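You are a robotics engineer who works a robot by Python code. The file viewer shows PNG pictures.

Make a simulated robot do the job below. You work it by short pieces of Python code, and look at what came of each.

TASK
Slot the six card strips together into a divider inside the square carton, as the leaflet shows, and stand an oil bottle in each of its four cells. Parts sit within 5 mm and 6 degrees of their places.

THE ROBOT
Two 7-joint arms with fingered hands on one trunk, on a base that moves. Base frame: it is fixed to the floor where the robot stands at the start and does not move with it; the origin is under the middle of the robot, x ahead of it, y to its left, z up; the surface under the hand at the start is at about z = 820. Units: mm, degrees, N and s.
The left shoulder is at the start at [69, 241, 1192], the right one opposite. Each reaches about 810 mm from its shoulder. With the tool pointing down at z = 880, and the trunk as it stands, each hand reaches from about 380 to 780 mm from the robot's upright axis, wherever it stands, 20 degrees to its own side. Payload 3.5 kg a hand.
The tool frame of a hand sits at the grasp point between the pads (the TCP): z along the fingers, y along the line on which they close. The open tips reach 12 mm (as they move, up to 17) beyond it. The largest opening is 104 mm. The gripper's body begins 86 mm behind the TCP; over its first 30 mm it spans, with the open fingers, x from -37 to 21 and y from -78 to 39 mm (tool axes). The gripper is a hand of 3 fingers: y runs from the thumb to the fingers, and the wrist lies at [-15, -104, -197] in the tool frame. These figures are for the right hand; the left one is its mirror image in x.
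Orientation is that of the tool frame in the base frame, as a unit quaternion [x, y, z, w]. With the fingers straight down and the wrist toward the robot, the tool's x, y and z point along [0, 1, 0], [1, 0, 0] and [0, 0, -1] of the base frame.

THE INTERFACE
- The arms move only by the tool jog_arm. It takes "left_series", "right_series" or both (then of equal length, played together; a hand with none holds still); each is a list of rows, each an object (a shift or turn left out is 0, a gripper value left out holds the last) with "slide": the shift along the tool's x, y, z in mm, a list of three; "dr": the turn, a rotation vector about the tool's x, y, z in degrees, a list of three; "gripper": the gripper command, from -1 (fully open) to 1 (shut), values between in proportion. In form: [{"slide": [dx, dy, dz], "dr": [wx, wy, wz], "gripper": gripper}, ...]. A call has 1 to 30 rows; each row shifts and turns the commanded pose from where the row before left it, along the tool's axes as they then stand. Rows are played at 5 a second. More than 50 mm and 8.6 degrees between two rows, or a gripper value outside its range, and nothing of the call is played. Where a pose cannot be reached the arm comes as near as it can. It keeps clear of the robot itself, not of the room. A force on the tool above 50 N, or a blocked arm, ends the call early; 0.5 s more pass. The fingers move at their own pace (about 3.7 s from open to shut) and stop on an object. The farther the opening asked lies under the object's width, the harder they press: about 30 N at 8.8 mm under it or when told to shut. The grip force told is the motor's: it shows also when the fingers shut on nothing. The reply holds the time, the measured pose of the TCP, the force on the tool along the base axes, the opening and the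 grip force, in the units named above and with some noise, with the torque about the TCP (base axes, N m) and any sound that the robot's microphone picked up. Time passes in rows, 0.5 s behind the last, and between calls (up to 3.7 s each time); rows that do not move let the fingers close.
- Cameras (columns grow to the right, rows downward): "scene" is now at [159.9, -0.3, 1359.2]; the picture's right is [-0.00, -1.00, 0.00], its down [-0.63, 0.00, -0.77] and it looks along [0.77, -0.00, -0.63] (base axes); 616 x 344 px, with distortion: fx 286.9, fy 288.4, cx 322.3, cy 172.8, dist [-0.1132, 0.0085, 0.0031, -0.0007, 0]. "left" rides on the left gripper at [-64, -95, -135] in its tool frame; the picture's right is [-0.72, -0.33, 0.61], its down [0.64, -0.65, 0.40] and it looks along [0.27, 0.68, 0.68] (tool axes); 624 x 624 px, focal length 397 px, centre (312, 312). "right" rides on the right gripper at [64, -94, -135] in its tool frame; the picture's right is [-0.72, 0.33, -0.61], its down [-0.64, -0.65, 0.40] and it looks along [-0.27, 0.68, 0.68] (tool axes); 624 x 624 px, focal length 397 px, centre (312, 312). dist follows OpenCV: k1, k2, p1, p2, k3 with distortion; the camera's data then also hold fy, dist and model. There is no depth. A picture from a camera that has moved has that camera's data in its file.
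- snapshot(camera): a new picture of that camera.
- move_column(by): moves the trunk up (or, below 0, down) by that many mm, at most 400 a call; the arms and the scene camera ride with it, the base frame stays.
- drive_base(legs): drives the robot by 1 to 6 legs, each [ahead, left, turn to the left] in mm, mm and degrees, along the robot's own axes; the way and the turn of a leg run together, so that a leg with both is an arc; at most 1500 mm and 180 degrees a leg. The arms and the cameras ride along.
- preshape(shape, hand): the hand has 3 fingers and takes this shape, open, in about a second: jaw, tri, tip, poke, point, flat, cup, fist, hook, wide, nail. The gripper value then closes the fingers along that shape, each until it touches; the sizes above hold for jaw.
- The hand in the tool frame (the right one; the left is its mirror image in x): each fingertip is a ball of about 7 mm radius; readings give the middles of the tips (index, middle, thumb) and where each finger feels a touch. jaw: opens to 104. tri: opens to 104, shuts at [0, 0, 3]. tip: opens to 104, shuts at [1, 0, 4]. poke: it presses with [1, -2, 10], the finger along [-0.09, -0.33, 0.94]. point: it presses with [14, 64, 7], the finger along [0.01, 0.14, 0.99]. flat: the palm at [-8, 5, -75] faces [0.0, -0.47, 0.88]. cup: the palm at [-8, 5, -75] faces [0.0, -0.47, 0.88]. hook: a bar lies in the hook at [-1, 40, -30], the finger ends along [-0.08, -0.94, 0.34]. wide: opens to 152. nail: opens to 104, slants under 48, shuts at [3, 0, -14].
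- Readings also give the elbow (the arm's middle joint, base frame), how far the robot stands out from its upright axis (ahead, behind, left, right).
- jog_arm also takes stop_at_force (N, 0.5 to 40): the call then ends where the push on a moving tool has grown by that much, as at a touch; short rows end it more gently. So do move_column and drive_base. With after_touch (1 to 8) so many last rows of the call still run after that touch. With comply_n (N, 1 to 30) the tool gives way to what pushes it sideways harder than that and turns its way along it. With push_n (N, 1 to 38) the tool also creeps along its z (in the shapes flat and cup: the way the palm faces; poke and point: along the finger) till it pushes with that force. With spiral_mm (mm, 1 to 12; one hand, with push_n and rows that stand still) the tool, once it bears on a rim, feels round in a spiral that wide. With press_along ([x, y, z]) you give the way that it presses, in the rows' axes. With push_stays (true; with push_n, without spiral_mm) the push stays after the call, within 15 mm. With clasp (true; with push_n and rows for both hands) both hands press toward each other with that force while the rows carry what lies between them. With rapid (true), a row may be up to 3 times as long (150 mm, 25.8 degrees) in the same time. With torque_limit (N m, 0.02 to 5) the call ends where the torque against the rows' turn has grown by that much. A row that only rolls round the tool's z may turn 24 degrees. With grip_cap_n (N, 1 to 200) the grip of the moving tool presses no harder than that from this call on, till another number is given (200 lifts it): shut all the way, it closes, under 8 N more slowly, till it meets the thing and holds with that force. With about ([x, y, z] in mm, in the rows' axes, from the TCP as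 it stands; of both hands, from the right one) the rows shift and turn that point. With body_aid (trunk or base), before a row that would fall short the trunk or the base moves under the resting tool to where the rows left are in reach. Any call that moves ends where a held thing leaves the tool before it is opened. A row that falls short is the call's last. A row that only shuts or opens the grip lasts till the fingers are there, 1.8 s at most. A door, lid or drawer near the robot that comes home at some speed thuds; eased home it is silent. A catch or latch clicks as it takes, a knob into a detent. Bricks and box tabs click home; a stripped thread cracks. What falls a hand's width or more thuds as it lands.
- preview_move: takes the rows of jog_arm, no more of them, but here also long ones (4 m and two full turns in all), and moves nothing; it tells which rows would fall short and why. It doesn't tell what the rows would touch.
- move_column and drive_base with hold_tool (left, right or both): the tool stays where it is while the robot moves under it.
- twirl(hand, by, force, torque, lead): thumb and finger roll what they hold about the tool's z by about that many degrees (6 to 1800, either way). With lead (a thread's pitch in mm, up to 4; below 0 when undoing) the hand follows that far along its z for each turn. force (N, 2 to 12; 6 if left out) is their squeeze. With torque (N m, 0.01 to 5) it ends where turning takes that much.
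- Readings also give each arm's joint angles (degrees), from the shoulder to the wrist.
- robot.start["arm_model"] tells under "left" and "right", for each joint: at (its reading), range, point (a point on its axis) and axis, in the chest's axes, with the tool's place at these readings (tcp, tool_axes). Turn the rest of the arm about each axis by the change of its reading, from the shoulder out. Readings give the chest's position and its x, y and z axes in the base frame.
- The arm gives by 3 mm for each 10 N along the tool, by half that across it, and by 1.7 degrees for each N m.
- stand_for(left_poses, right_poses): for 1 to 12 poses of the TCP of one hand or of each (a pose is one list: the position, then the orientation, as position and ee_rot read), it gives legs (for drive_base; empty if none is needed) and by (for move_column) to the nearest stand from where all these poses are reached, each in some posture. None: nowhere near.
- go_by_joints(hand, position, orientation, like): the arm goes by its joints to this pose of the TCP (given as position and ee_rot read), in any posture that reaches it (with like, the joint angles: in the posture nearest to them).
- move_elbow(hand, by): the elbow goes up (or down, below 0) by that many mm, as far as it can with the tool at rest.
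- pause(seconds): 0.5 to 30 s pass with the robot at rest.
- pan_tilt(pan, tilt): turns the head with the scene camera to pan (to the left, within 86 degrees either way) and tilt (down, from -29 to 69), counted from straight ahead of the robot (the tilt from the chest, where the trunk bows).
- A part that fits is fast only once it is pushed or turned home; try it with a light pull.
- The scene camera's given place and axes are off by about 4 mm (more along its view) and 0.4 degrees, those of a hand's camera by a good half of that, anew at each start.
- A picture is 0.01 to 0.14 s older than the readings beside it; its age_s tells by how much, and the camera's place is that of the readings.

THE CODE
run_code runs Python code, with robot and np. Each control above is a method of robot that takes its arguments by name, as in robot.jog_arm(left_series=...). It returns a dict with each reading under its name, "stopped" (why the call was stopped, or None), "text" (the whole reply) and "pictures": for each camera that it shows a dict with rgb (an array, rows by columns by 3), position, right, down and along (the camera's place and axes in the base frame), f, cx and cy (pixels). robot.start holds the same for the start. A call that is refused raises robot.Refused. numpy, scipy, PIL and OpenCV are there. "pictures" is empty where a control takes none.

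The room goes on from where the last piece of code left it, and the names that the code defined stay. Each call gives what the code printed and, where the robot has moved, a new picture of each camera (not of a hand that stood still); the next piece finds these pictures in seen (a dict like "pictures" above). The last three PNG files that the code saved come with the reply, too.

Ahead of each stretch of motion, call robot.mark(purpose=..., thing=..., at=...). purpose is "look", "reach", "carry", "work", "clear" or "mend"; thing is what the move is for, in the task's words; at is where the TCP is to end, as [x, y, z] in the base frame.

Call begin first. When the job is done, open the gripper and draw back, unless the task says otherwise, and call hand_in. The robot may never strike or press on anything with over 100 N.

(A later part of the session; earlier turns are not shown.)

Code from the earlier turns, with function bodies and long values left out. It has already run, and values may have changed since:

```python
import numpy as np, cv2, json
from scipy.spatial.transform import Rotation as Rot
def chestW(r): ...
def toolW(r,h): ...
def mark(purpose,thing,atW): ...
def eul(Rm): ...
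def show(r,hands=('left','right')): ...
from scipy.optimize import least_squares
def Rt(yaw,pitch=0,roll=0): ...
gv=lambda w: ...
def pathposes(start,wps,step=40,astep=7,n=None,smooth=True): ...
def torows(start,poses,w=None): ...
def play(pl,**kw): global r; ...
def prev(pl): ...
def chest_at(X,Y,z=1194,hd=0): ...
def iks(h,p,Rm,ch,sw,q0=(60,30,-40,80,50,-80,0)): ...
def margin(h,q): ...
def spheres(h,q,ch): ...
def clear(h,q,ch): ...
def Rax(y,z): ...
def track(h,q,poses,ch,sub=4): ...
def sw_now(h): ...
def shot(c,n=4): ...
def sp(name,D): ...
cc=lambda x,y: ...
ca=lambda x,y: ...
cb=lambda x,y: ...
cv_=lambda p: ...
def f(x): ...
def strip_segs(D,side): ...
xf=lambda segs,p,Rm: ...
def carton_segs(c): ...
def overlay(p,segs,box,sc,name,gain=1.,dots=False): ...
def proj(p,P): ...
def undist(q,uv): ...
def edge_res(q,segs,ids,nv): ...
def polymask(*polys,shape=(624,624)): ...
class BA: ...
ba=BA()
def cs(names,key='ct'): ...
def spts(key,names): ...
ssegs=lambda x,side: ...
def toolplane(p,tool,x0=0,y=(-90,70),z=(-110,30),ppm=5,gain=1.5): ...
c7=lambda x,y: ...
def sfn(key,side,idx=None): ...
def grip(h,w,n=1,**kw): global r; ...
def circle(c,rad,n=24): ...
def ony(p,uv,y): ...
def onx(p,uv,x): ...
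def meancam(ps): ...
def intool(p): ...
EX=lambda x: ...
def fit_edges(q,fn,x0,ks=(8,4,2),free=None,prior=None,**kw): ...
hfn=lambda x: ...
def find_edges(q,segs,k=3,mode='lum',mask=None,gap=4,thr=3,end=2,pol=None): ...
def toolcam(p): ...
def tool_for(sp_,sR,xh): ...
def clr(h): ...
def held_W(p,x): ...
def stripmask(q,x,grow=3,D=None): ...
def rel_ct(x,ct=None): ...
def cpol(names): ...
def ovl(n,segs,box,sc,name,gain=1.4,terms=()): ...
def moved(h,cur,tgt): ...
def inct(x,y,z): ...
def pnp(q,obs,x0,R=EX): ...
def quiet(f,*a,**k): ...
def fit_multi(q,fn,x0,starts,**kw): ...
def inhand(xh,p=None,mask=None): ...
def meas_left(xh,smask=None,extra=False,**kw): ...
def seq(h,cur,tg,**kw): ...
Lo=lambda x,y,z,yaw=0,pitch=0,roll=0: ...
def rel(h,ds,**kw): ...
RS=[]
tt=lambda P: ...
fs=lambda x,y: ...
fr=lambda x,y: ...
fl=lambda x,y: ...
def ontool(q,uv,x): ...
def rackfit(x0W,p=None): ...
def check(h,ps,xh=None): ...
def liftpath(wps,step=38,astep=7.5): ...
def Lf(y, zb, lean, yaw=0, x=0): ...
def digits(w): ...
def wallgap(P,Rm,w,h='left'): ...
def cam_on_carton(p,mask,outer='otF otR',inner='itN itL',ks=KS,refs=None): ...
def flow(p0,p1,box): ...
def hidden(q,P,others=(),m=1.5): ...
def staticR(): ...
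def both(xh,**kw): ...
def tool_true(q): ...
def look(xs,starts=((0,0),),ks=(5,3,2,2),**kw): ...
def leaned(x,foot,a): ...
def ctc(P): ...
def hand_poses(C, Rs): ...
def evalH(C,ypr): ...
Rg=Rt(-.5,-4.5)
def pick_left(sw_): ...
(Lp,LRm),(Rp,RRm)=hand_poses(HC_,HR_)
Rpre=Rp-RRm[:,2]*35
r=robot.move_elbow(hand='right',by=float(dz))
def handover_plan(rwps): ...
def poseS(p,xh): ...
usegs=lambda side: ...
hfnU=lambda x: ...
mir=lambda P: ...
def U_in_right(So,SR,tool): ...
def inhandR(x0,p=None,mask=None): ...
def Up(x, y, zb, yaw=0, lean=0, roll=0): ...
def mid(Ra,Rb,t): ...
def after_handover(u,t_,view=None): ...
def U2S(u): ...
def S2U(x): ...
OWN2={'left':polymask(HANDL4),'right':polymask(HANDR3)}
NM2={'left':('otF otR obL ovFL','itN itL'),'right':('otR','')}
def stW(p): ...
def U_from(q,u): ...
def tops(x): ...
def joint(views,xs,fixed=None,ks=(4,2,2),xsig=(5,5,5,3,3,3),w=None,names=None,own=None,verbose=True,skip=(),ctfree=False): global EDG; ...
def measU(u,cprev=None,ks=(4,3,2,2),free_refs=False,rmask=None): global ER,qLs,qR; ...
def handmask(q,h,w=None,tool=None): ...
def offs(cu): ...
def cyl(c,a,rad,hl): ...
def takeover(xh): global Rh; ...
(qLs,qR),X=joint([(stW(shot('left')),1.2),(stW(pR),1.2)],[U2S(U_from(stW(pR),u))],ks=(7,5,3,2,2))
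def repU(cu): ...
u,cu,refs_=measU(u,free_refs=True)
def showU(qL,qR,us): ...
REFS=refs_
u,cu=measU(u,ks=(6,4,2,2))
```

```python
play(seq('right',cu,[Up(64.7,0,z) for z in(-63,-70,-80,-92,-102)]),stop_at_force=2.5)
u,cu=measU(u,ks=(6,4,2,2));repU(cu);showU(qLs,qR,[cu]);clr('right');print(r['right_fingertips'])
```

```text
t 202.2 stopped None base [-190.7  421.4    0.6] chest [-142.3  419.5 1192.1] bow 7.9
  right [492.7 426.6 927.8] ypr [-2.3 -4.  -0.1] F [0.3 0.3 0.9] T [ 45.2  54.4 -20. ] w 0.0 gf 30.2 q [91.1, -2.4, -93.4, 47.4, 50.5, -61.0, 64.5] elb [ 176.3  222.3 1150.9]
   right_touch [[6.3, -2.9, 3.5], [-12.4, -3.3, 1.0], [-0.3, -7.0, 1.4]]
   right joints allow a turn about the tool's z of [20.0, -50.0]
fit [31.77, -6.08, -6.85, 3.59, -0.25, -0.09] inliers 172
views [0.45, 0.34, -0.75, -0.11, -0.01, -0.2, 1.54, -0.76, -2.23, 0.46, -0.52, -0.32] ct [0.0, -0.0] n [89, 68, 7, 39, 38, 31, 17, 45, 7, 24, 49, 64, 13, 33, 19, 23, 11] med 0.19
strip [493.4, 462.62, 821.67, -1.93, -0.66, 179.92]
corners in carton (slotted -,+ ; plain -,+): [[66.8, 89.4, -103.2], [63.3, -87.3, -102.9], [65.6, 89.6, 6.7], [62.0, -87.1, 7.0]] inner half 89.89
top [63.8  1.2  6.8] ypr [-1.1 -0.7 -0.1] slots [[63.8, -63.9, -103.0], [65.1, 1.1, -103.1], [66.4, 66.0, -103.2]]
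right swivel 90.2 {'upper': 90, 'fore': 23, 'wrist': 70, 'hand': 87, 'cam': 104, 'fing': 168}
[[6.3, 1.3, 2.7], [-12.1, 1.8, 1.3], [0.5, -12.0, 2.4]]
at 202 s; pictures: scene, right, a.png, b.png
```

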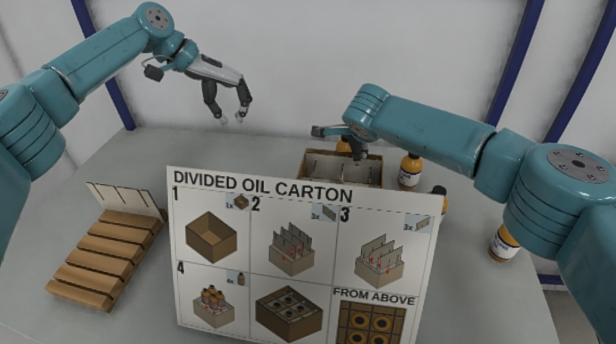

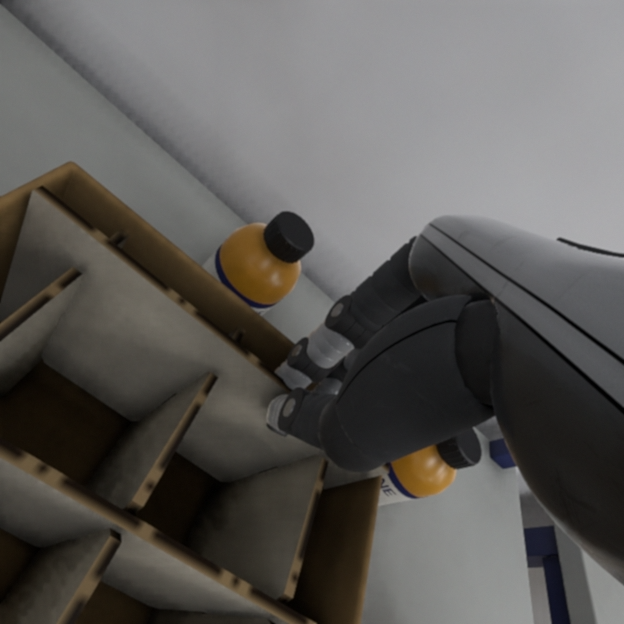

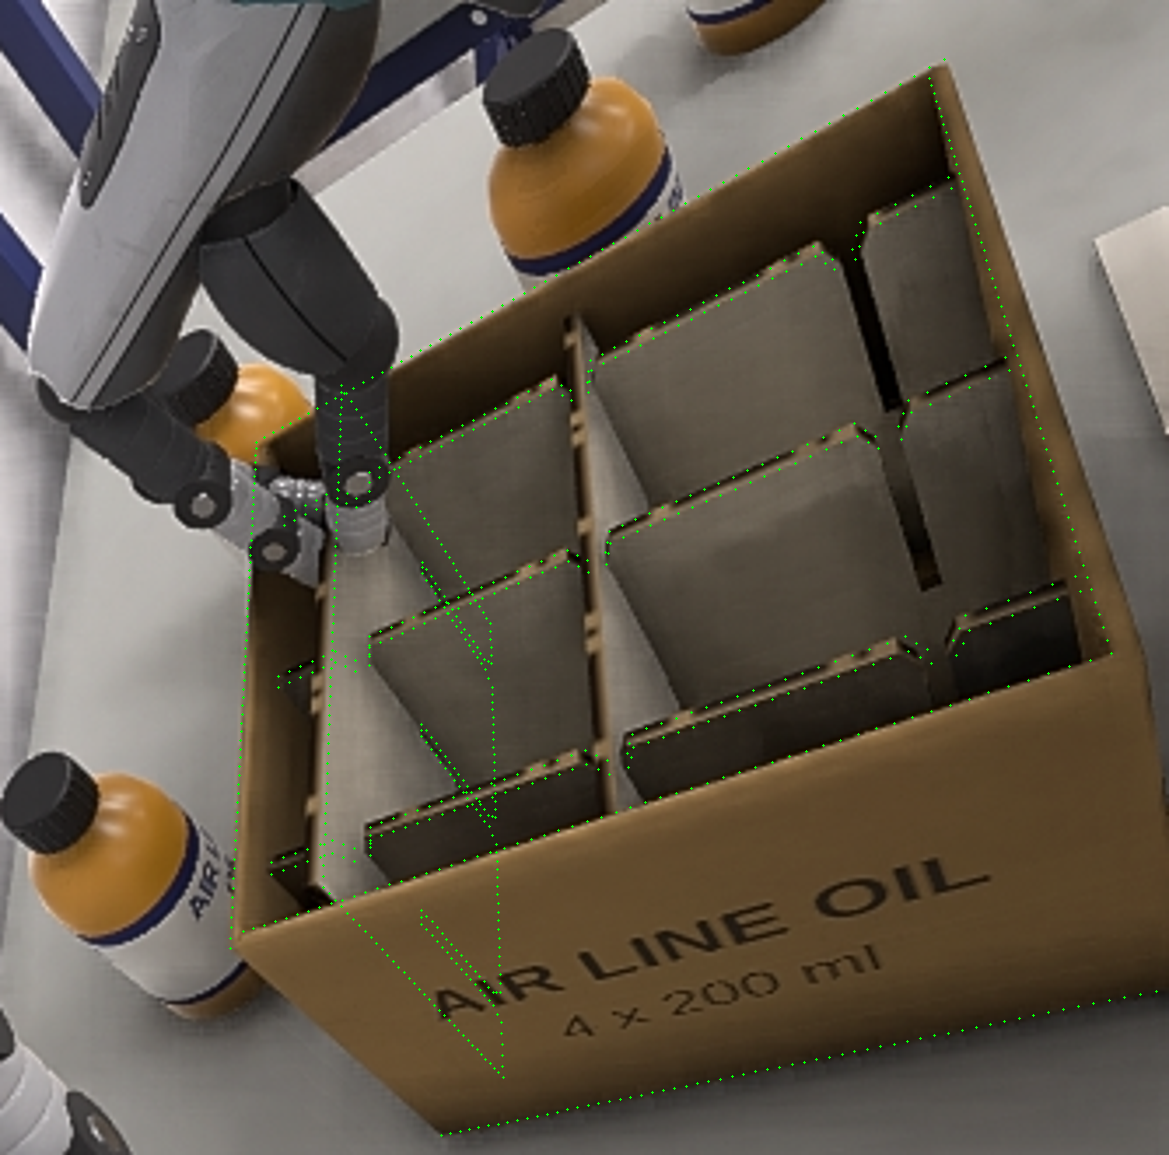

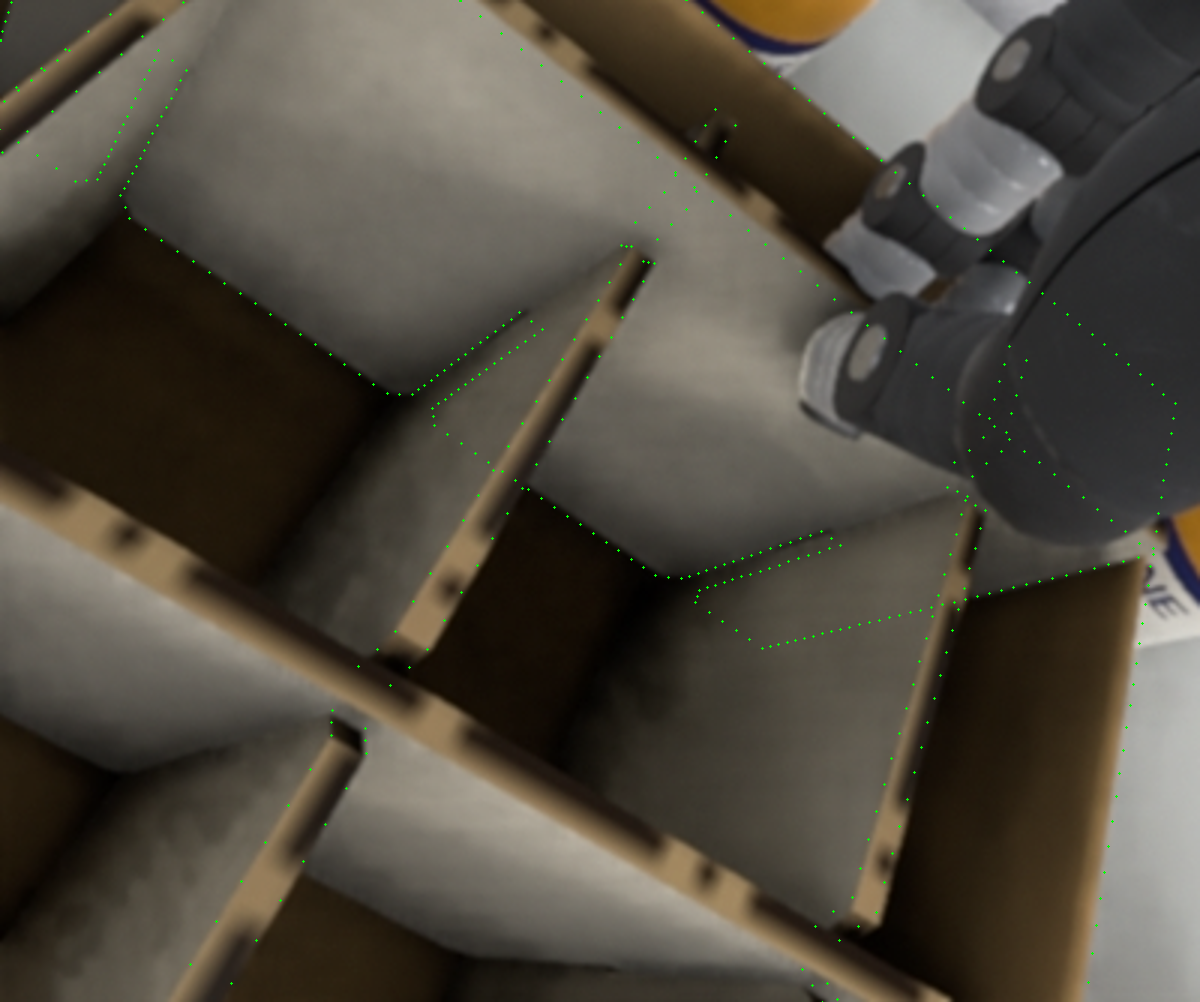

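```python
mark('clear','card strip',toolW(r,'right')[0]+[-3,0,0])
play(rel('right',[[-1,0,0],[-1,0,0],[-1,0,0],[0,0,0]],gripper=gv(10)));print(r['right_fingertips'],r.get('sound'))
print([l for l in r['text'].split('\n') if 'sound' in l.lower() or 'hear' in l.lower()])
ql=dict(qLs);ql['rgb']=shot('left')['rgb'];ovl(ql,cs('otF otR itN itL obL')(ba.v),(290,0,624,330),3.5,'a.png',1.3)
```

```text
t 203.5 stopped None base [-190.7  421.4    0.6] chest [-142.3  419.5 1192.1] bow 7.9
  right [489.1 426.5 927.9] ypr [-2.3 -4.  -0.1] F [-0.3  0.3  0.2] T [-34.7 -37.3   0. ] w 11.4 gf 0.0 q [91.2, -1.8, -93.6, 49.0, 50.1, -61.7, 65.5] elb [ 180.2  218.3 1153. ]
   right joints allow a turn about the tool's z of [20.0, -50.0]
[[6.1, 12.8, 4.8], [-13.5, 10.6, 3.1], [-0.6, -15.4, 3.5]] None
[]
at 204 s; pictures: scene, right, a.png
```

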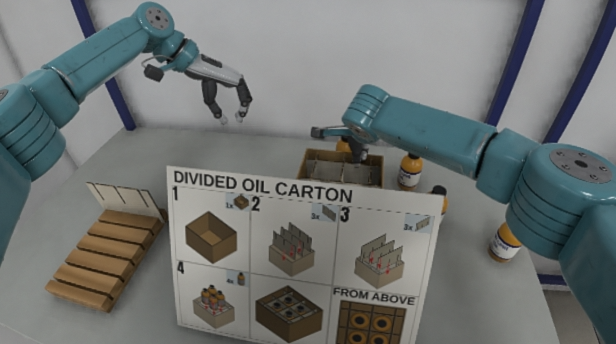

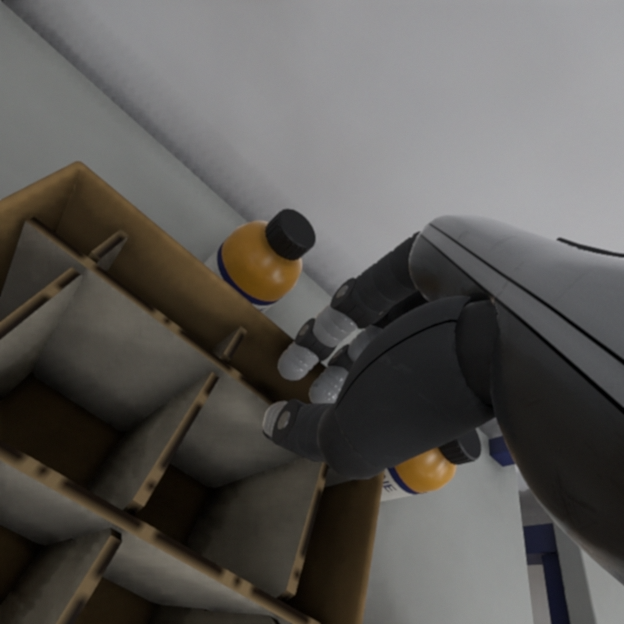

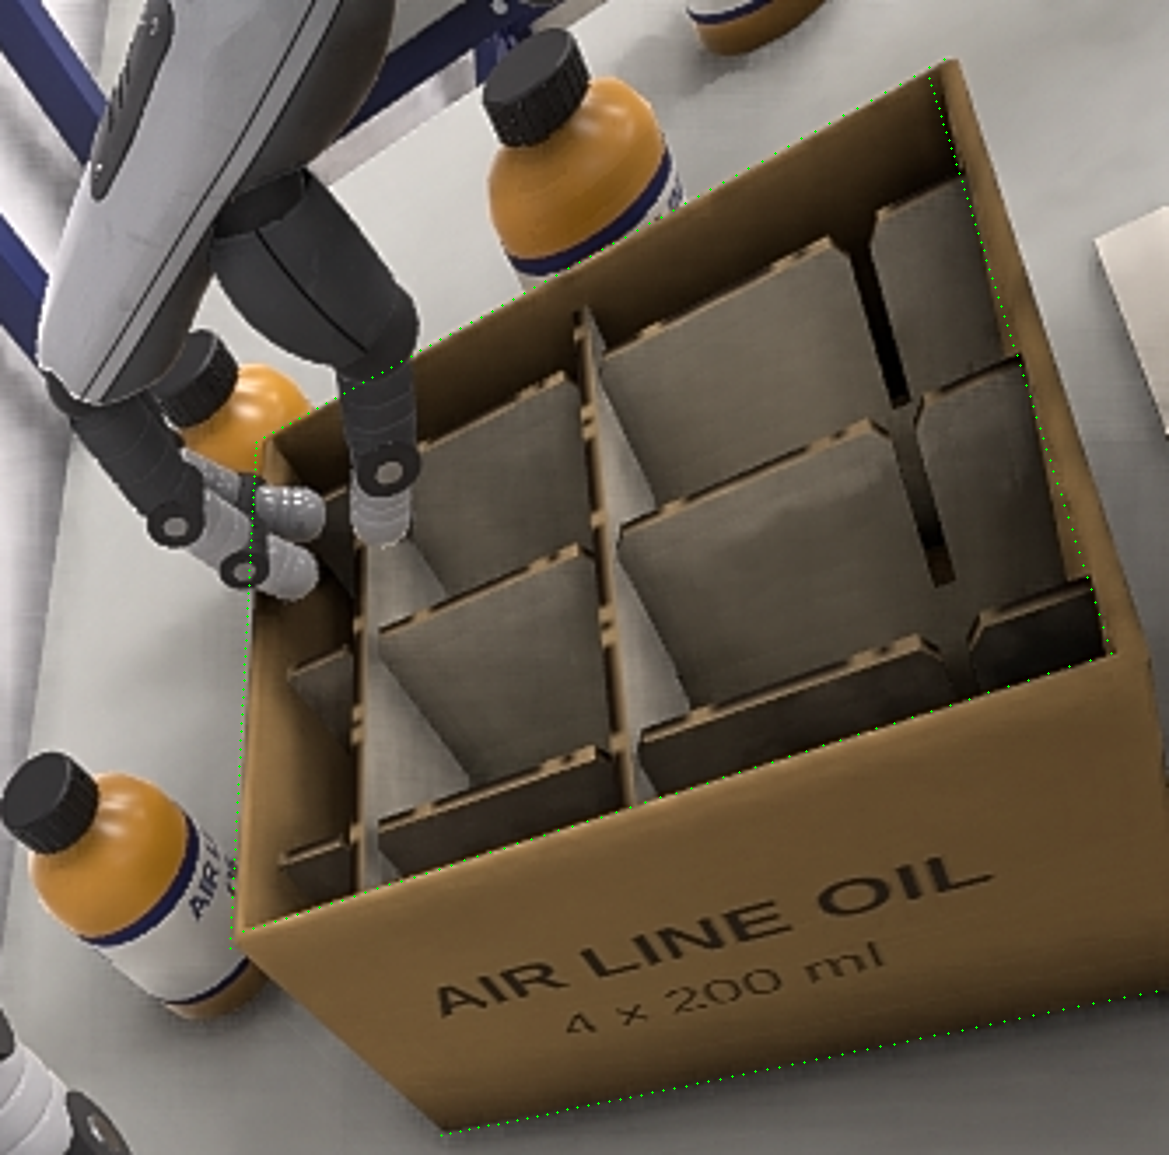

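```python
print(NM2)
def refit_ct(q,names,mask,ks=(5,3,2)):
    c0=ba.v['ct'].copy();x=c0[:3].copy()
    for k in ks:
        E=[]
        for nm,mode in zip(names,('sat','red')):
            if nm:
                ids,uv=find_edges(q,cs(nm)({'ct':np.r_[x,c0[3:]]}),k=k,mode=mode,mask=lambda P,u:mask[int(u[1]),int(u[0])],pol=cpol(nm),gap=6);E.append((nm,ids,undist(q,uv)))
        o=least_squares(lambda x:np.concatenate([edge_res(q,cs(nm)({'ct':np.r_[x,c0[3:]]}),ids,n) for nm,ids,n in E]),x,loss='soft_l1',f_scale=.3);x=o.x
    print('carton',x.round(2).tolist(),'n',len(o.fun),'med',np.median(np.abs(o.fun)).round(2));return x
xc=refit_ct(ql,NM2['left'],OWN2['left']|handmask(ql,'right'))
def shift_all(xc,Xs):
    c0=ba.v['ct'].copy();Z=Rot.from_euler('z',xc[2]-c0[2],degrees=True).as_matrix();ba.v['ct']=np.r_[xc,c0[3:]]
    return [np.r_[Z@(x[:3]-[c0[0],c0[1],0])+[xc[0],xc[1],0],x[3]+xc[2]-c0[2],x[4:]] for x in Xs]
REFS=shift_all(xc,REFS[:3])
UPS=[U2S(Up(0,0,-119.3)),U2S(Up(65,0,-119.3))]
def utop(x):return [ssegs(x,sd_)[21] for sd_ in(-1,1)]
S=cs('otF otR itN itL obL')(ba.v)+[s_ for x in REFS for s_ in tops(x)]+[s_ for x in UPS for s_ in utop(x)]
ovl(ql,S,(344,0,624,330),4.2,'a.png',1.4)
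```

```text
{'left': ('otF otR obL ovFL', 'itN itL'), 'right': ('otR', '')}
carton [427.24, 462.22, -1.06] n 154 med 0.16
at 204 s; pictures: a.png
```

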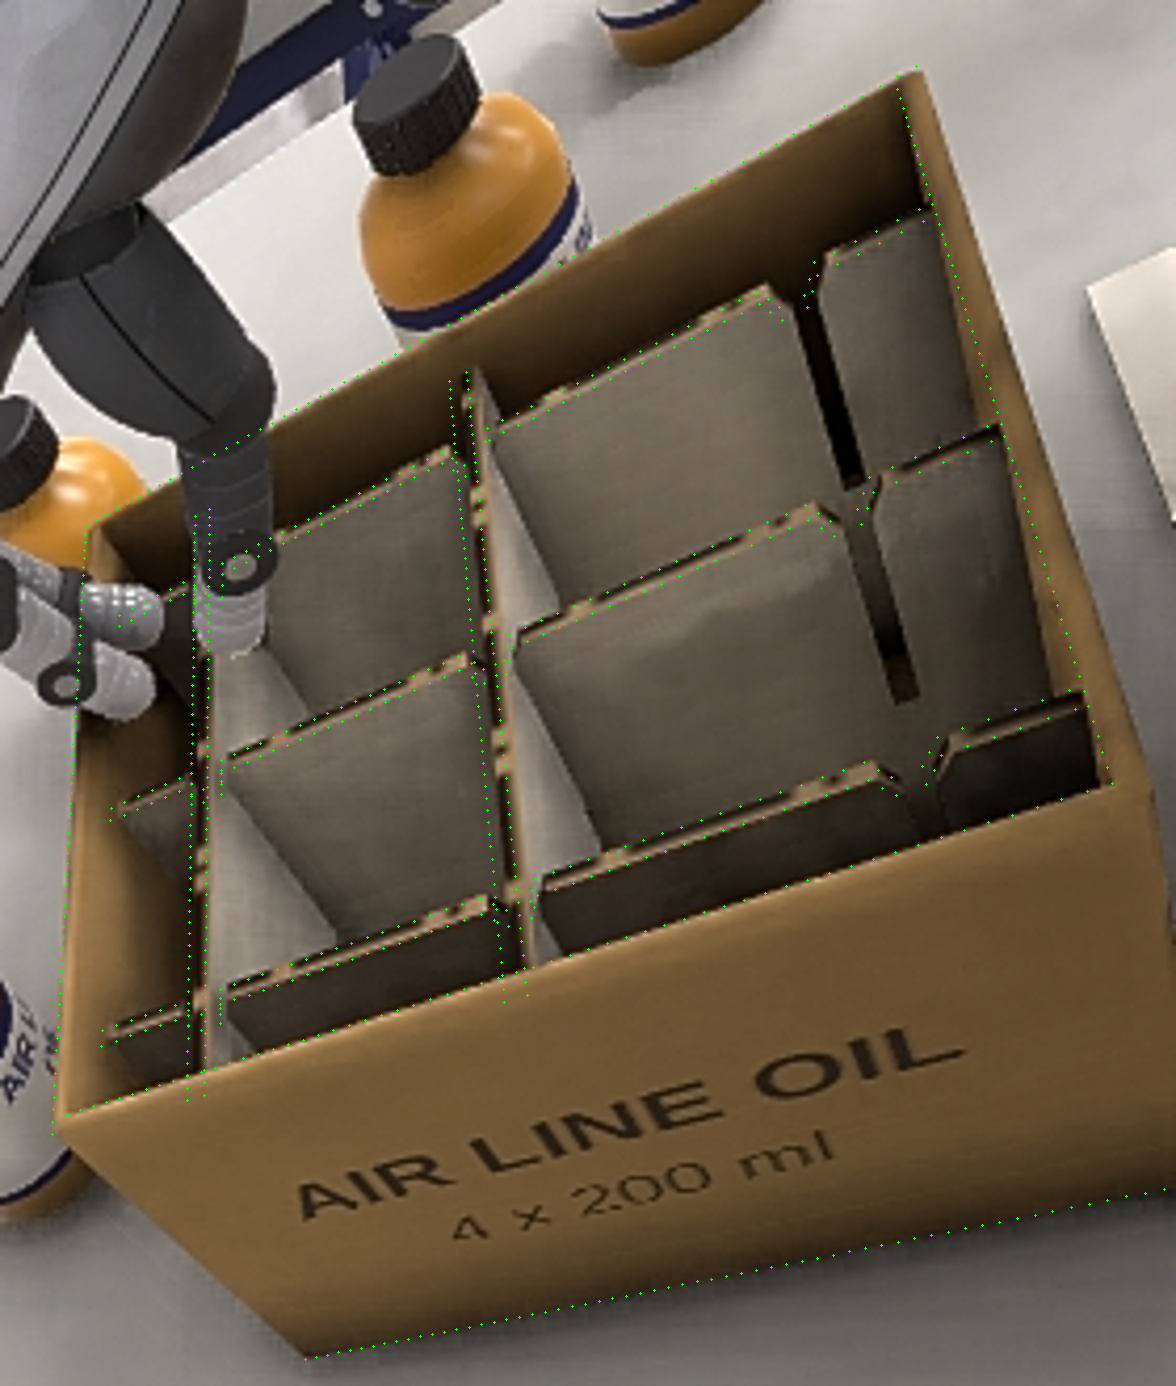

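```python
uu=np.array([32,-6,-7,4,0,0.])
for chz in(1192,1260):
  ch=chest_at(-190.7,421.4,chz)
  for z in(10,-55,-70,-80,-90,-100):
    t_=Up(-66.3,0,z);P,Rm=tool_for(t_[:3],Rt(*t_[3:]),uu)
    print(chz,z,P.round(0),[{k:v[0] for k,v in wallgap(P,Rm,w,'right').items()}['th'] for w in(0,14)])
    for sw in(100,120,135):
        q,e=iks('right',P,Rm,ch,sw,q0=r['right_joint angles'])
        print('   ',sw,clear('right',q,ch),int(margin('right',q)),round(e,1))
```

```text
1192 10 [ 367.  431. 1038.] [104.8, 103.1]
    100 {'upper': 196, 'fore': 115, 'wrist': 110, 'hand': 63, 'cam': 80, 'fing': 52} 33 0.0
    120 {'upper': 239, 'fore': 115, 'wrist': 110, 'hand': 63, 'cam': 80, 'fing': 52} 31 0.0
    135 {'upper': 267, 'fore': 115, 'wrist': 110, 'hand': 63, 'cam': 80, 'fing': 52} 22 0.0
1192 -55 [367. 431. 973.] [42.8, 39.7]
    100 {'upper': 169, 'fore': 51, 'wrist': 46, 'hand': 19, 'cam': 15, 'fing': 35} 33 0.0
    120 {'upper': 204, 'fore': 51, 'wrist': 46, 'hand': 19, 'cam': 15, 'fing': 35} 29 0.0
    135 {'upper': 230, 'fore': 51, 'wrist': 46, 'hand': 19, 'cam': 15, 'fing': 35} 18 0.0
1192 -70 [367. 431. 958.] [30.0, 25.9]
    100 {'upper': 163, 'fore': 36, 'wrist': 32, 'hand': 9, 'cam': 1, 'fing': 40} 33 0.0
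    120 {'upper': 196, 'fore': 36, 'wrist': 32, 'hand': 9, 'cam': 1, 'fing': 40} 29 0.0
    135 {'upper': 220, 'fore': 36, 'wrist': 32, 'hand': 9, 'cam': 1, 'fing': 40} 17 0.0
1192 -80 [367. 431. 948.] [22.7, 17.5]
    100 {'upper': 159, 'fore': 26, 'wrist': 22, 'hand': 2, 'cam': -8, 'fing': 45} 33 0.0
    120 {'upper': 190, 'fore': 26, 'wrist': 22, 'hand': 2, 'cam': -8, 'fing': 45} 28 0.0
    135 {'upper': 213, 'fore': 26, 'wrist': 22, 'hand': 2, 'cam': -8, 'fing': 45} 17 0.0
1192 -90 [367. 431. 938.] [17.2, 10.8]
    100 {'upper': 155, 'fore': 16, 'wrist': 13, 'hand': -4, 'cam': -15, 'fing': 50} 33 0.0
    120 {'upper': 184, 'fore': 16, 'wrist': 13, 'hand': -4, 'cam': -15, 'fing': 50} 27 0.0
    135 {'upper': 207, 'fore': 16, 'wrist': 13, 'hand': -4, 'cam': -15, 'fing': 50} 16 0.0
1192 -100 [367. 431. 928.] [12.4, 6.5]
    100 {'upper': 151, 'fore': 6, 'wrist': 4, 'hand': -11, 'cam': -16, 'fing': 55} 33 0.0
    120 {'upper': 178, 'fore': 6, 'wrist': 4, 'hand': -11, 'cam': -16, 'fing': 55} 27 0.0
    135 {'upper': 200, 'fore': 6, 'wrist': 4, 'hand': -11, 'cam': -16, 'fing': 55} 15 0.0
1260 10 [ 367.  431. 1038.] [104.8, 103.1]
    100 {'upper': 219, 'fore': 115, 'wrist': 110, 'hand': 63, 'cam': 80, 'fing': 52} 32 0.0
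    120 {'upper': 259, 'fore': 115, 'wrist': 110, 'hand': 63, 'cam': 80, 'fing': 52} 28 0.0
    135 {'upper': 286, 'fore': 115, 'wrist': 110, 'hand': 63, 'cam': 80, 'fing': 52} 17 0.0
1260 -55 [367. 431. 973.] [42.8, 39.7]
    100 {'upper': 189, 'fore': 51, 'wrist': 46, 'hand': 19, 'cam': 15, 'fing': 35} 31 0.0
    120 {'upper': 220, 'fore': 51, 'wrist': 46, 'hand': 19, 'cam': 15, 'fing': 35} 25 0.0
    135 {'upper': 243, 'fore': 51, 'wrist': 46, 'hand': 19, 'cam': 15, 'fing': 35} 14 0.0
1260 -70 [367. 431. 958.] [30.0, 25.9]
    100 {'upper': 183, 'fore': 36, 'wrist': 32, 'hand': 9, 'cam': 1, 'fing': 40} 30 0.0
    120 {'upper': 211, 'fore': 36, 'wrist': 32, 'hand': 9, 'cam': 1, 'fing': 40} 24 0.0
    135 {'upper': 232, 'fore': 36, 'wrist': 32, 'hand': 9, 'cam': 1, 'fing': 40} 13 0.0
1260 -80 [367. 431. 948.] [22.7, 17.5]
    100 {'upper': 178, 'fore': 26, 'wrist': 22, 'hand': 2, 'cam': -8, 'fing': 45} 30 0.0
    120 {'upper': 204, 'fore': 26, 'wrist': 22, 'hand': 2, 'cam': -8, 'fing': 45} 24 0.0
    135 {'upper': 225, 'fore': 26, 'wrist': 22, 'hand': 2, 'cam': -8, 'fing': 45} 12 0.0
1260 -90 [367. 431. 938.] [17.2, 10.8]
    100 {'upper': 174, 'fore': 16, 'wrist': 13, 'hand': -4, 'cam': -15, 'fing': 50} 29 0.0
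    120 {'upper': 198, 'fore': 16, 'wrist': 13, 'hand': -4, 'cam': -15, 'fing': 50} 23 0.0
    135 {'upper': 218, 'fore': 16, 'wrist': 13, 'hand': -4, 'cam': -15, 'fing': 50} 11 0.0
1260 -100 [367. 431. 928.] [12.4, 6.5]
    100 {'upper': 169, 'fore': 6, 'wrist': 4, 'hand': -11, 'cam': -16, 'fing': 55} 29 0.0
    120 {'upper': 192, 'fore': 6, 'wrist': 4, 'hand': -11, 'cam': -16, 'fing': 55} 23 0.0
    135 {'upper': 211, 'fore': 6, 'wrist': 4, 'hand': -11, 'cam': -16, 'fing': 55} 11 0.0
at 204 s; pictures: none, as the robot has not moved
```

```python
pR_,RR_=toolW(r,'right');pL_,RL_=toolW(r,'left')
wl=[(np.array([410,800,1045.]),mid(RL_,Rg,.4)),(np.array([350,895,1030.]),mid(RL_,Rg,.85)),(np.array([328.3,926.2,945]),Rg)]
psL=pathposes((pL_,RL_),wl,step=32,astep=7)
psR=[(pR_+[0,0,z],RR_) for z in(4,12,24)]
psR+=pathposes(psR[-1],[(pR_+[-10,5,70],RR_),(np.array([445,455,1050.]),mid(RR_,RRm,.25))],n=len(psL)-3)
print(len(psL),check('left',psL),check('right',psR))
pl={'left_series':torows((pL_,RL_),psL,22),'right_series':torows((pR_,RR_),psR)}
for row in pl['right_series'][4:]:row['gripper']=gv(22)
prev(pl);print(eul(Rg),Rpre,eul(RRm))
```

```text
leaflet clearance [118, 113, 113, 116, 118, 121, 125, 128, 126, 121, 120, 121] joint margin [43, 47, 50, 53, 56, 55, 55, 54, 52, 50, 48, 47] end swivel 97
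leaflet clearance [27, 33, 42, 50, 65, 77, 85, 91, 97, 102, 107, 110] joint margin [21, 21, 22, 22, 23, 23, 25, 26, 27, 28, 29, 29] end swivel 81
12 113 27
every row is in reach
left fingertips at the last pose, as now bent (base frame): [[1849.0, 311.0, 942.0], [1864.0, 319.0, 942.0], [1838.0, 340.0, 941.0]]
right fingertips at the last pose, as now bent (base frame): [[1519.0, -28.0, 1046.0], [1499.0, -33.0, 1042.0], [1501.0, -6.0, 1050.0]]
[-0.5 -4.5  0. ] [ 399.2  562.9 1152.9] [ 9.6 41.9 86.4]
at 204 s; pictures: scene
```

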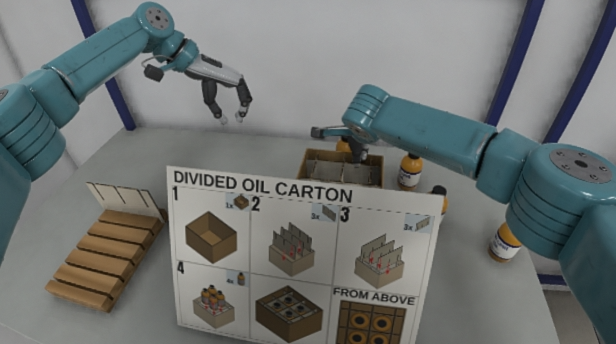

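```python
mark('reach','card strip',[328.3,926.2,920])
play(pl);sw_=rackfit(RS[4]+[-2,0,0,0,0,0]);print(sw_,RS[4]);clr('left');clr('right')
p=shot('left');P,Rm=p['tool'];x0=np.r_[(sw_[:3]-P)@Rm,Rot.from_matrix(Rm.T@Rt(*sw_[3:])).as_euler('xyz',degrees=True)];ovl(cv_(intool(p)),hfn(x0),(100,250,624,624),2.2,'a.png',1.1)
```

```text
t 206.4 stopped None base [-190.7  421.4    0.6] chest [-142.   419.5 1191.5] bow 8.0
  left [329.1 928.2 944.4] ypr [-0.7 -4.8  0.1] F [-0.1 -0.1 -0.3] T [ 5.2  8.5 30. ] w 21.6 gf 0.1 q [93.5, 84.4, -95.7, 93.6, 80.0, -38.8, 13.2] elb [ -66.6  958.6 1182.7]
  right [ 447.2  456.6 1050.3] ypr [-6.5  7.9 18.9] F [-0.1  0.1 -0.2] T [29.5 28.8 40. ] w 21.7 gf 0.0 q [98.6, 6.2, -78.8, 62.4, 65.9, -72.5, 71.3] elb [ 184.8  176.3 1201. ]
   left joints allow a turn about the tool's z of [80.0, -160.0]
   right joints allow a turn about the tool's z of [40.0, -80.0]
fit [32.32, -2.52, 21.61, 4.68, -0.08, -0.16] n 165 med 0.07
[328.8 960.5 922.7  -0.6  -0.1   0. ] [330.4 960.  923.4  -0.4  -0.1   0.1]
left swivel 97.0 {'upper': 327, 'fore': 187, 'wrist': 176, 'hand': 172, 'cam': 122, 'fing': 183}
right swivel 80.5 {'upper': 145, 'fore': 109, 'wrist': 152, 'hand': 144, 'cam': 164, 'fing': 141}
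at 206 s; pictures: scene, right, left, a.png
```

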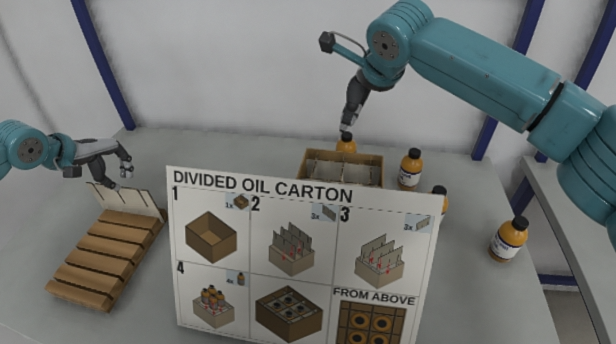

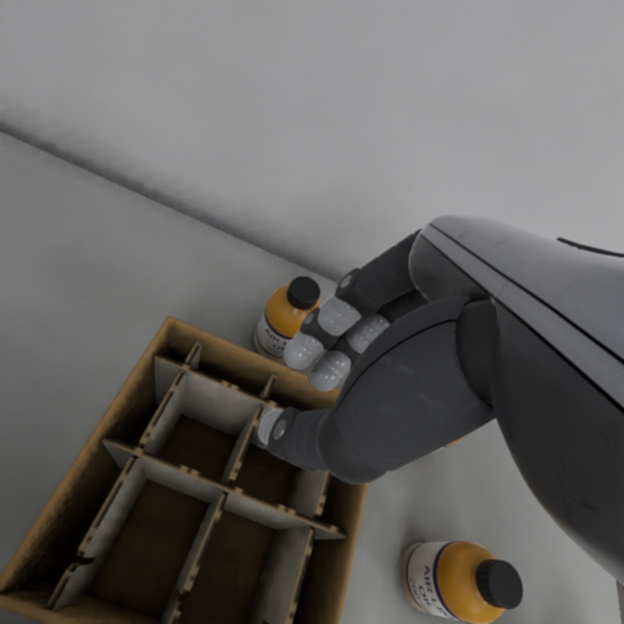

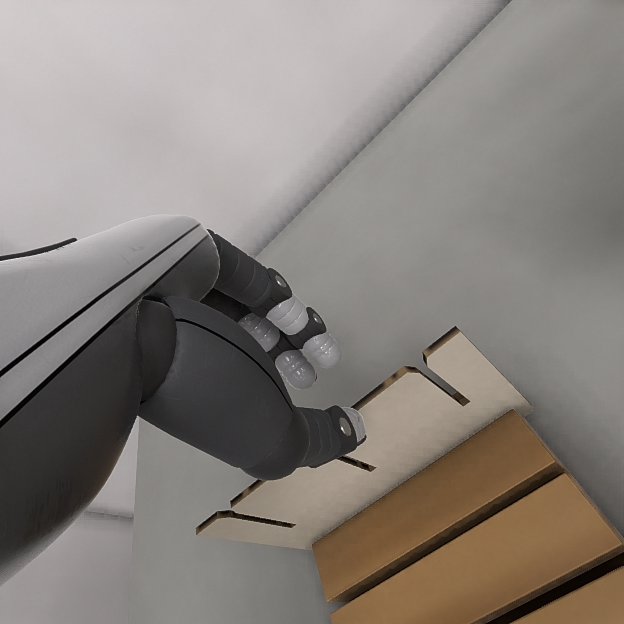

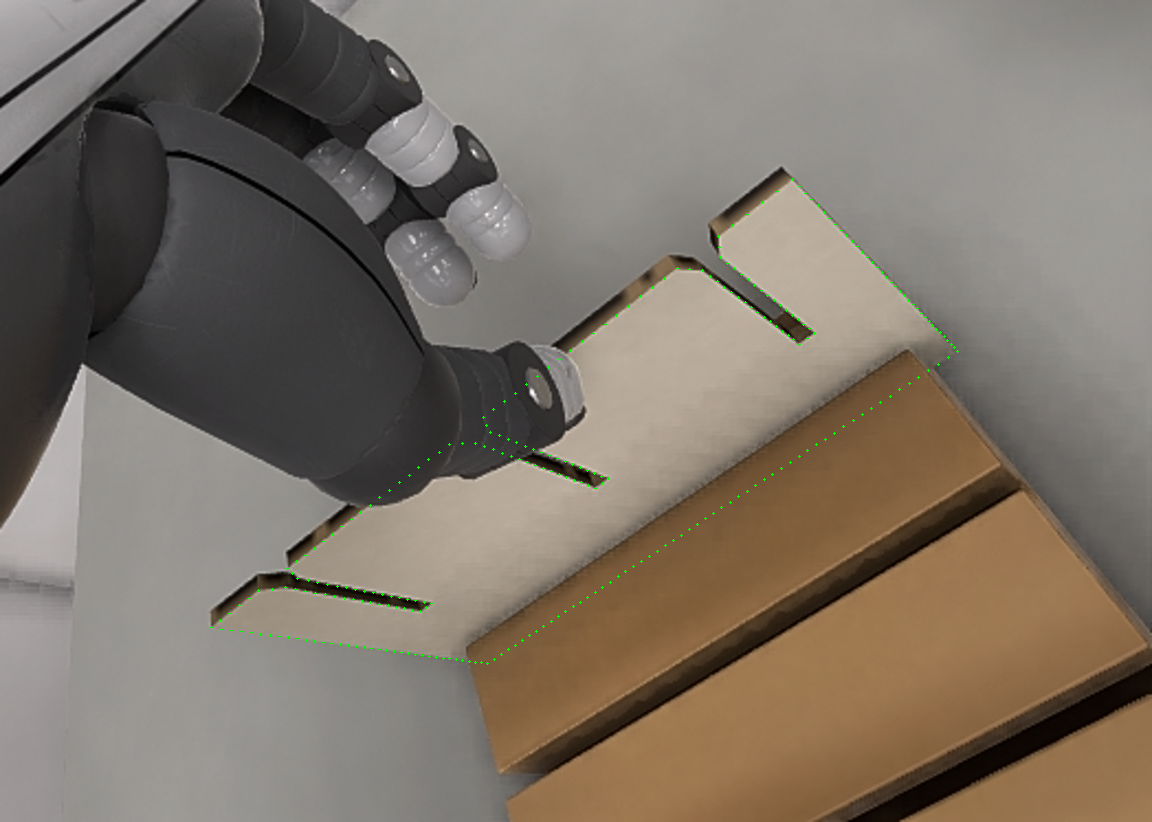

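```python
Rview1=shot('right')
x=pick_left(sw_)
c,pl=handover_plan([(np.array([420,495,1105.]),mid(toolW(r,'right')[1],RRm,.45))]);print(c);prev(pl)
```

```text
t 207.7 stopped None base [-190.7  421.4    0.6] chest [-142.1  419.4 1191.5] bow 8.0
  left [328.6 926.5 919.5] ypr [-0.7 -4.7  0.1] F [0.5 1.2 0.8] T [-13.8  -3.3   0. ] w 21.6 gf 0.1 q [90.4, 83.4, -97.1, 92.7, 78.2, -34.5, 14.8] elb [ -61.4  959.9 1180.3]
   left joints allow a turn about the tool's z of [0.0, -160.0]
t 209.7 stopped None base [-190.7  421.4    0.6] chest [-142.2  419.5 1191.5] bow 8.0
  left [328.6 926.3 919.6] ypr [-0.7 -4.4  0.1] F [1.3 0.4 0.3] T [-51.8 -26.9 -20. ] w 0.1 gf 30.1 q [90.4, 83.2, -97.0, 92.4, 78.7, -34.9, 14.4] elb [ -62.4  956.5 1178. ]
   left_mean force [-0.03, -0.3, 0.18]
   left_touch [[-7.0, -0.1, 4.2], [14.3, 0.4, 2.1], [0.5, -4.3, 2.9]]
   right_mean force [-0.02, 0.16, -0.18]
   left joints allow a turn about the tool's z of [0.0, -160.0]
  tips [[-6.9, 3.7, 4.0], [13.7, 5.3, 3.5], [-0.3, -7.8, 1.5]]
fit [33.76, -0.68, -5.49, 4.26, 0.81, -0.08] inliers 186
leaflet clearance [118, 119, 121, 124, 130, 141, 146, 146, 138, 127, 117, 108, 107, 106, 100, 91, 81, 69, 63, 63, 66, 73, 78] joint margin [50, 51, 50, 50, 49, 49, 49, 49, 52, 50, 48, 46, 45, 45, 46, 47, 50, 49, 47, 46, 45, 45, 46] end swivel 82
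leaflet clearance [110, 112, 114, 115, 116, 117, 117, 118, 117, 117, 115, 113, 110, 107, 103, 99, 95, 91, 86, 81, 76, 70, 68] joint margin [29, 29, 29, 30, 30, 31, 31, 31, 32, 32, 32, 32, 32, 32, 32, 32, 32, 32, 31, 31, 31, 30, 30] end swivel 55
63
every row is in reach
left fingertips at the last pose, as now bent (base frame): [[1702.0, 134.0, 1202.0], [1693.0, 144.0, 1185.0], [1693.0, 144.0, 1204.0]]
right fingertips at the last pose, as now bent (base frame): [[1587.0, 66.0, 1145.0], [1579.0, 74.0, 1133.0], [1566.0, 89.0, 1166.0]]
at 210 s; pictures: scene, left
```

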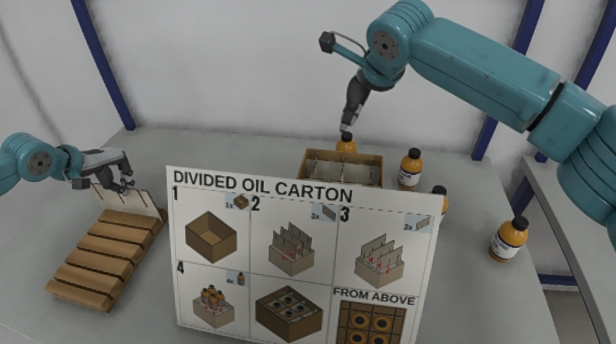

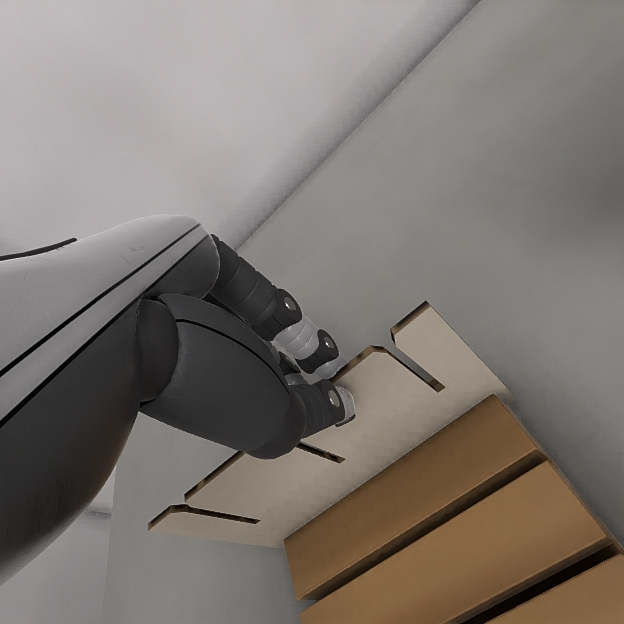

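```python
mark('carry','card strip',Lp)
r=robot.move_elbow(hand='right',by=65);show(r,['right']);clr('right')
c,pl=handover_plan([(np.array([420,495,1105.]),mid(toolW(r,'right')[1],RRm,.45))]);print(c)
if c>45:
    play(pl);u61,u0=takeover(x);print(u61);clr('right');clr('left')
```

```text
t 211.0 stopped None base [-190.7  421.4    0.6] chest [-142.   420.7 1194.9] bow 7.9
  right [ 447.9  455.4 1050.6] ypr [-6.5  7.9 18.9] F [ 0.9 -0.8  0.2] T [-13.8  -3.3 -10. ] w 21.7 gf 0.0 q [112.5, 5.6, -105.5, 62.1, 88.6, -57.3, 75.0] elb [ 174.5  180.9 1263.6]
   left_touch [[-6.2, -0.5, 4.2], [8.5, -0.3, 3.3], [0.1, -4.0, 2.6]]
right swivel 109.3 {'upper': 192, 'fore': 141, 'wrist': 152, 'hand': 146, 'cam': 166, 'fing': 143}
leaflet clearance [119, 120, 121, 124, 130, 141, 146, 146, 138, 127, 116, 108, 107, 106, 100, 91, 81, 69, 63, 63, 66, 73, 78] joint margin [50, 50, 50, 50, 49, 49, 48, 49, 52, 50, 48, 47, 46, 46, 47, 48, 50, 49, 47, 46, 45, 46, 46] end swivel 82
leaflet clearance [141, 143, 144, 144, 144, 143, 142, 141, 140, 139, 139, 138, 138, 139, 137, 134, 130, 126, 121, 116, 112, 106, 104] joint margin [29, 29, 30, 31, 32, 32, 33, 34, 34, 35, 35, 36, 36, 36, 36, 36, 36, 37, 37, 37, 37, 36, 36] end swivel 85
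63
t 216.0 stopped None base [-190.7  421.4    0.6] chest [-140.8  419.7 1193.5] bow 7.9
  left [ 409.6  704.  1199.1] ypr [ 21.9  41.7 -85.5] F [-1.1  0.3 -0.5] T [ 13.8   3.3 -20. ] w 0.1 gf 30.3 q [107.0, 70.7, -86.9, 93.1, 118.7, -42.1, 96.0] elb [   0.8  933.6 1211.3]
  right [ 399.5  564.7 1152.6] ypr [ 9.  41.6 86.3] F [-0.3 -0.7  0. ] T [-15.7 -25.6 -20. ] w 21.7 gf 0.0 q [98.6, 13.9, -84.9, 71.5, 111.4, -34.0, 98.9] elb [ 176.5  139.6 1196.9]
   left_touch [[-4.4, 0.0, 3.7], [10.4, 0.8, 2.5], [-0.2, -4.5, 2.5]]
   left joints allow a turn about the tool's z of [40.0, -80.0]
   right joints allow a turn about the tool's z of [40.0, -40.0]
fit [34.2, 1.21, -5.53, 7.24, 1.03, 2.61] inliers 253
[28.4 -2.2 27.7  2.4  1.1 -2.2]
fit [29.63, -3.7, 23.24, 2.31, 1.19, -2.18] inliers 183
[29.6 -3.7 23.2  2.3  1.2 -2.2]
right swivel 86.0 {'upper': 173, 'fore': 105, 'wrist': 137, 'hand': 130, 'cam': 227, 'fing': 143}
left swivel 83.7 {'upper': 300, 'fore': 197, 'wrist': 199, 'hand': 147, 'cam': 259, 'fing': 174}
at 216 s; pictures: scene, right, left, a.png
```

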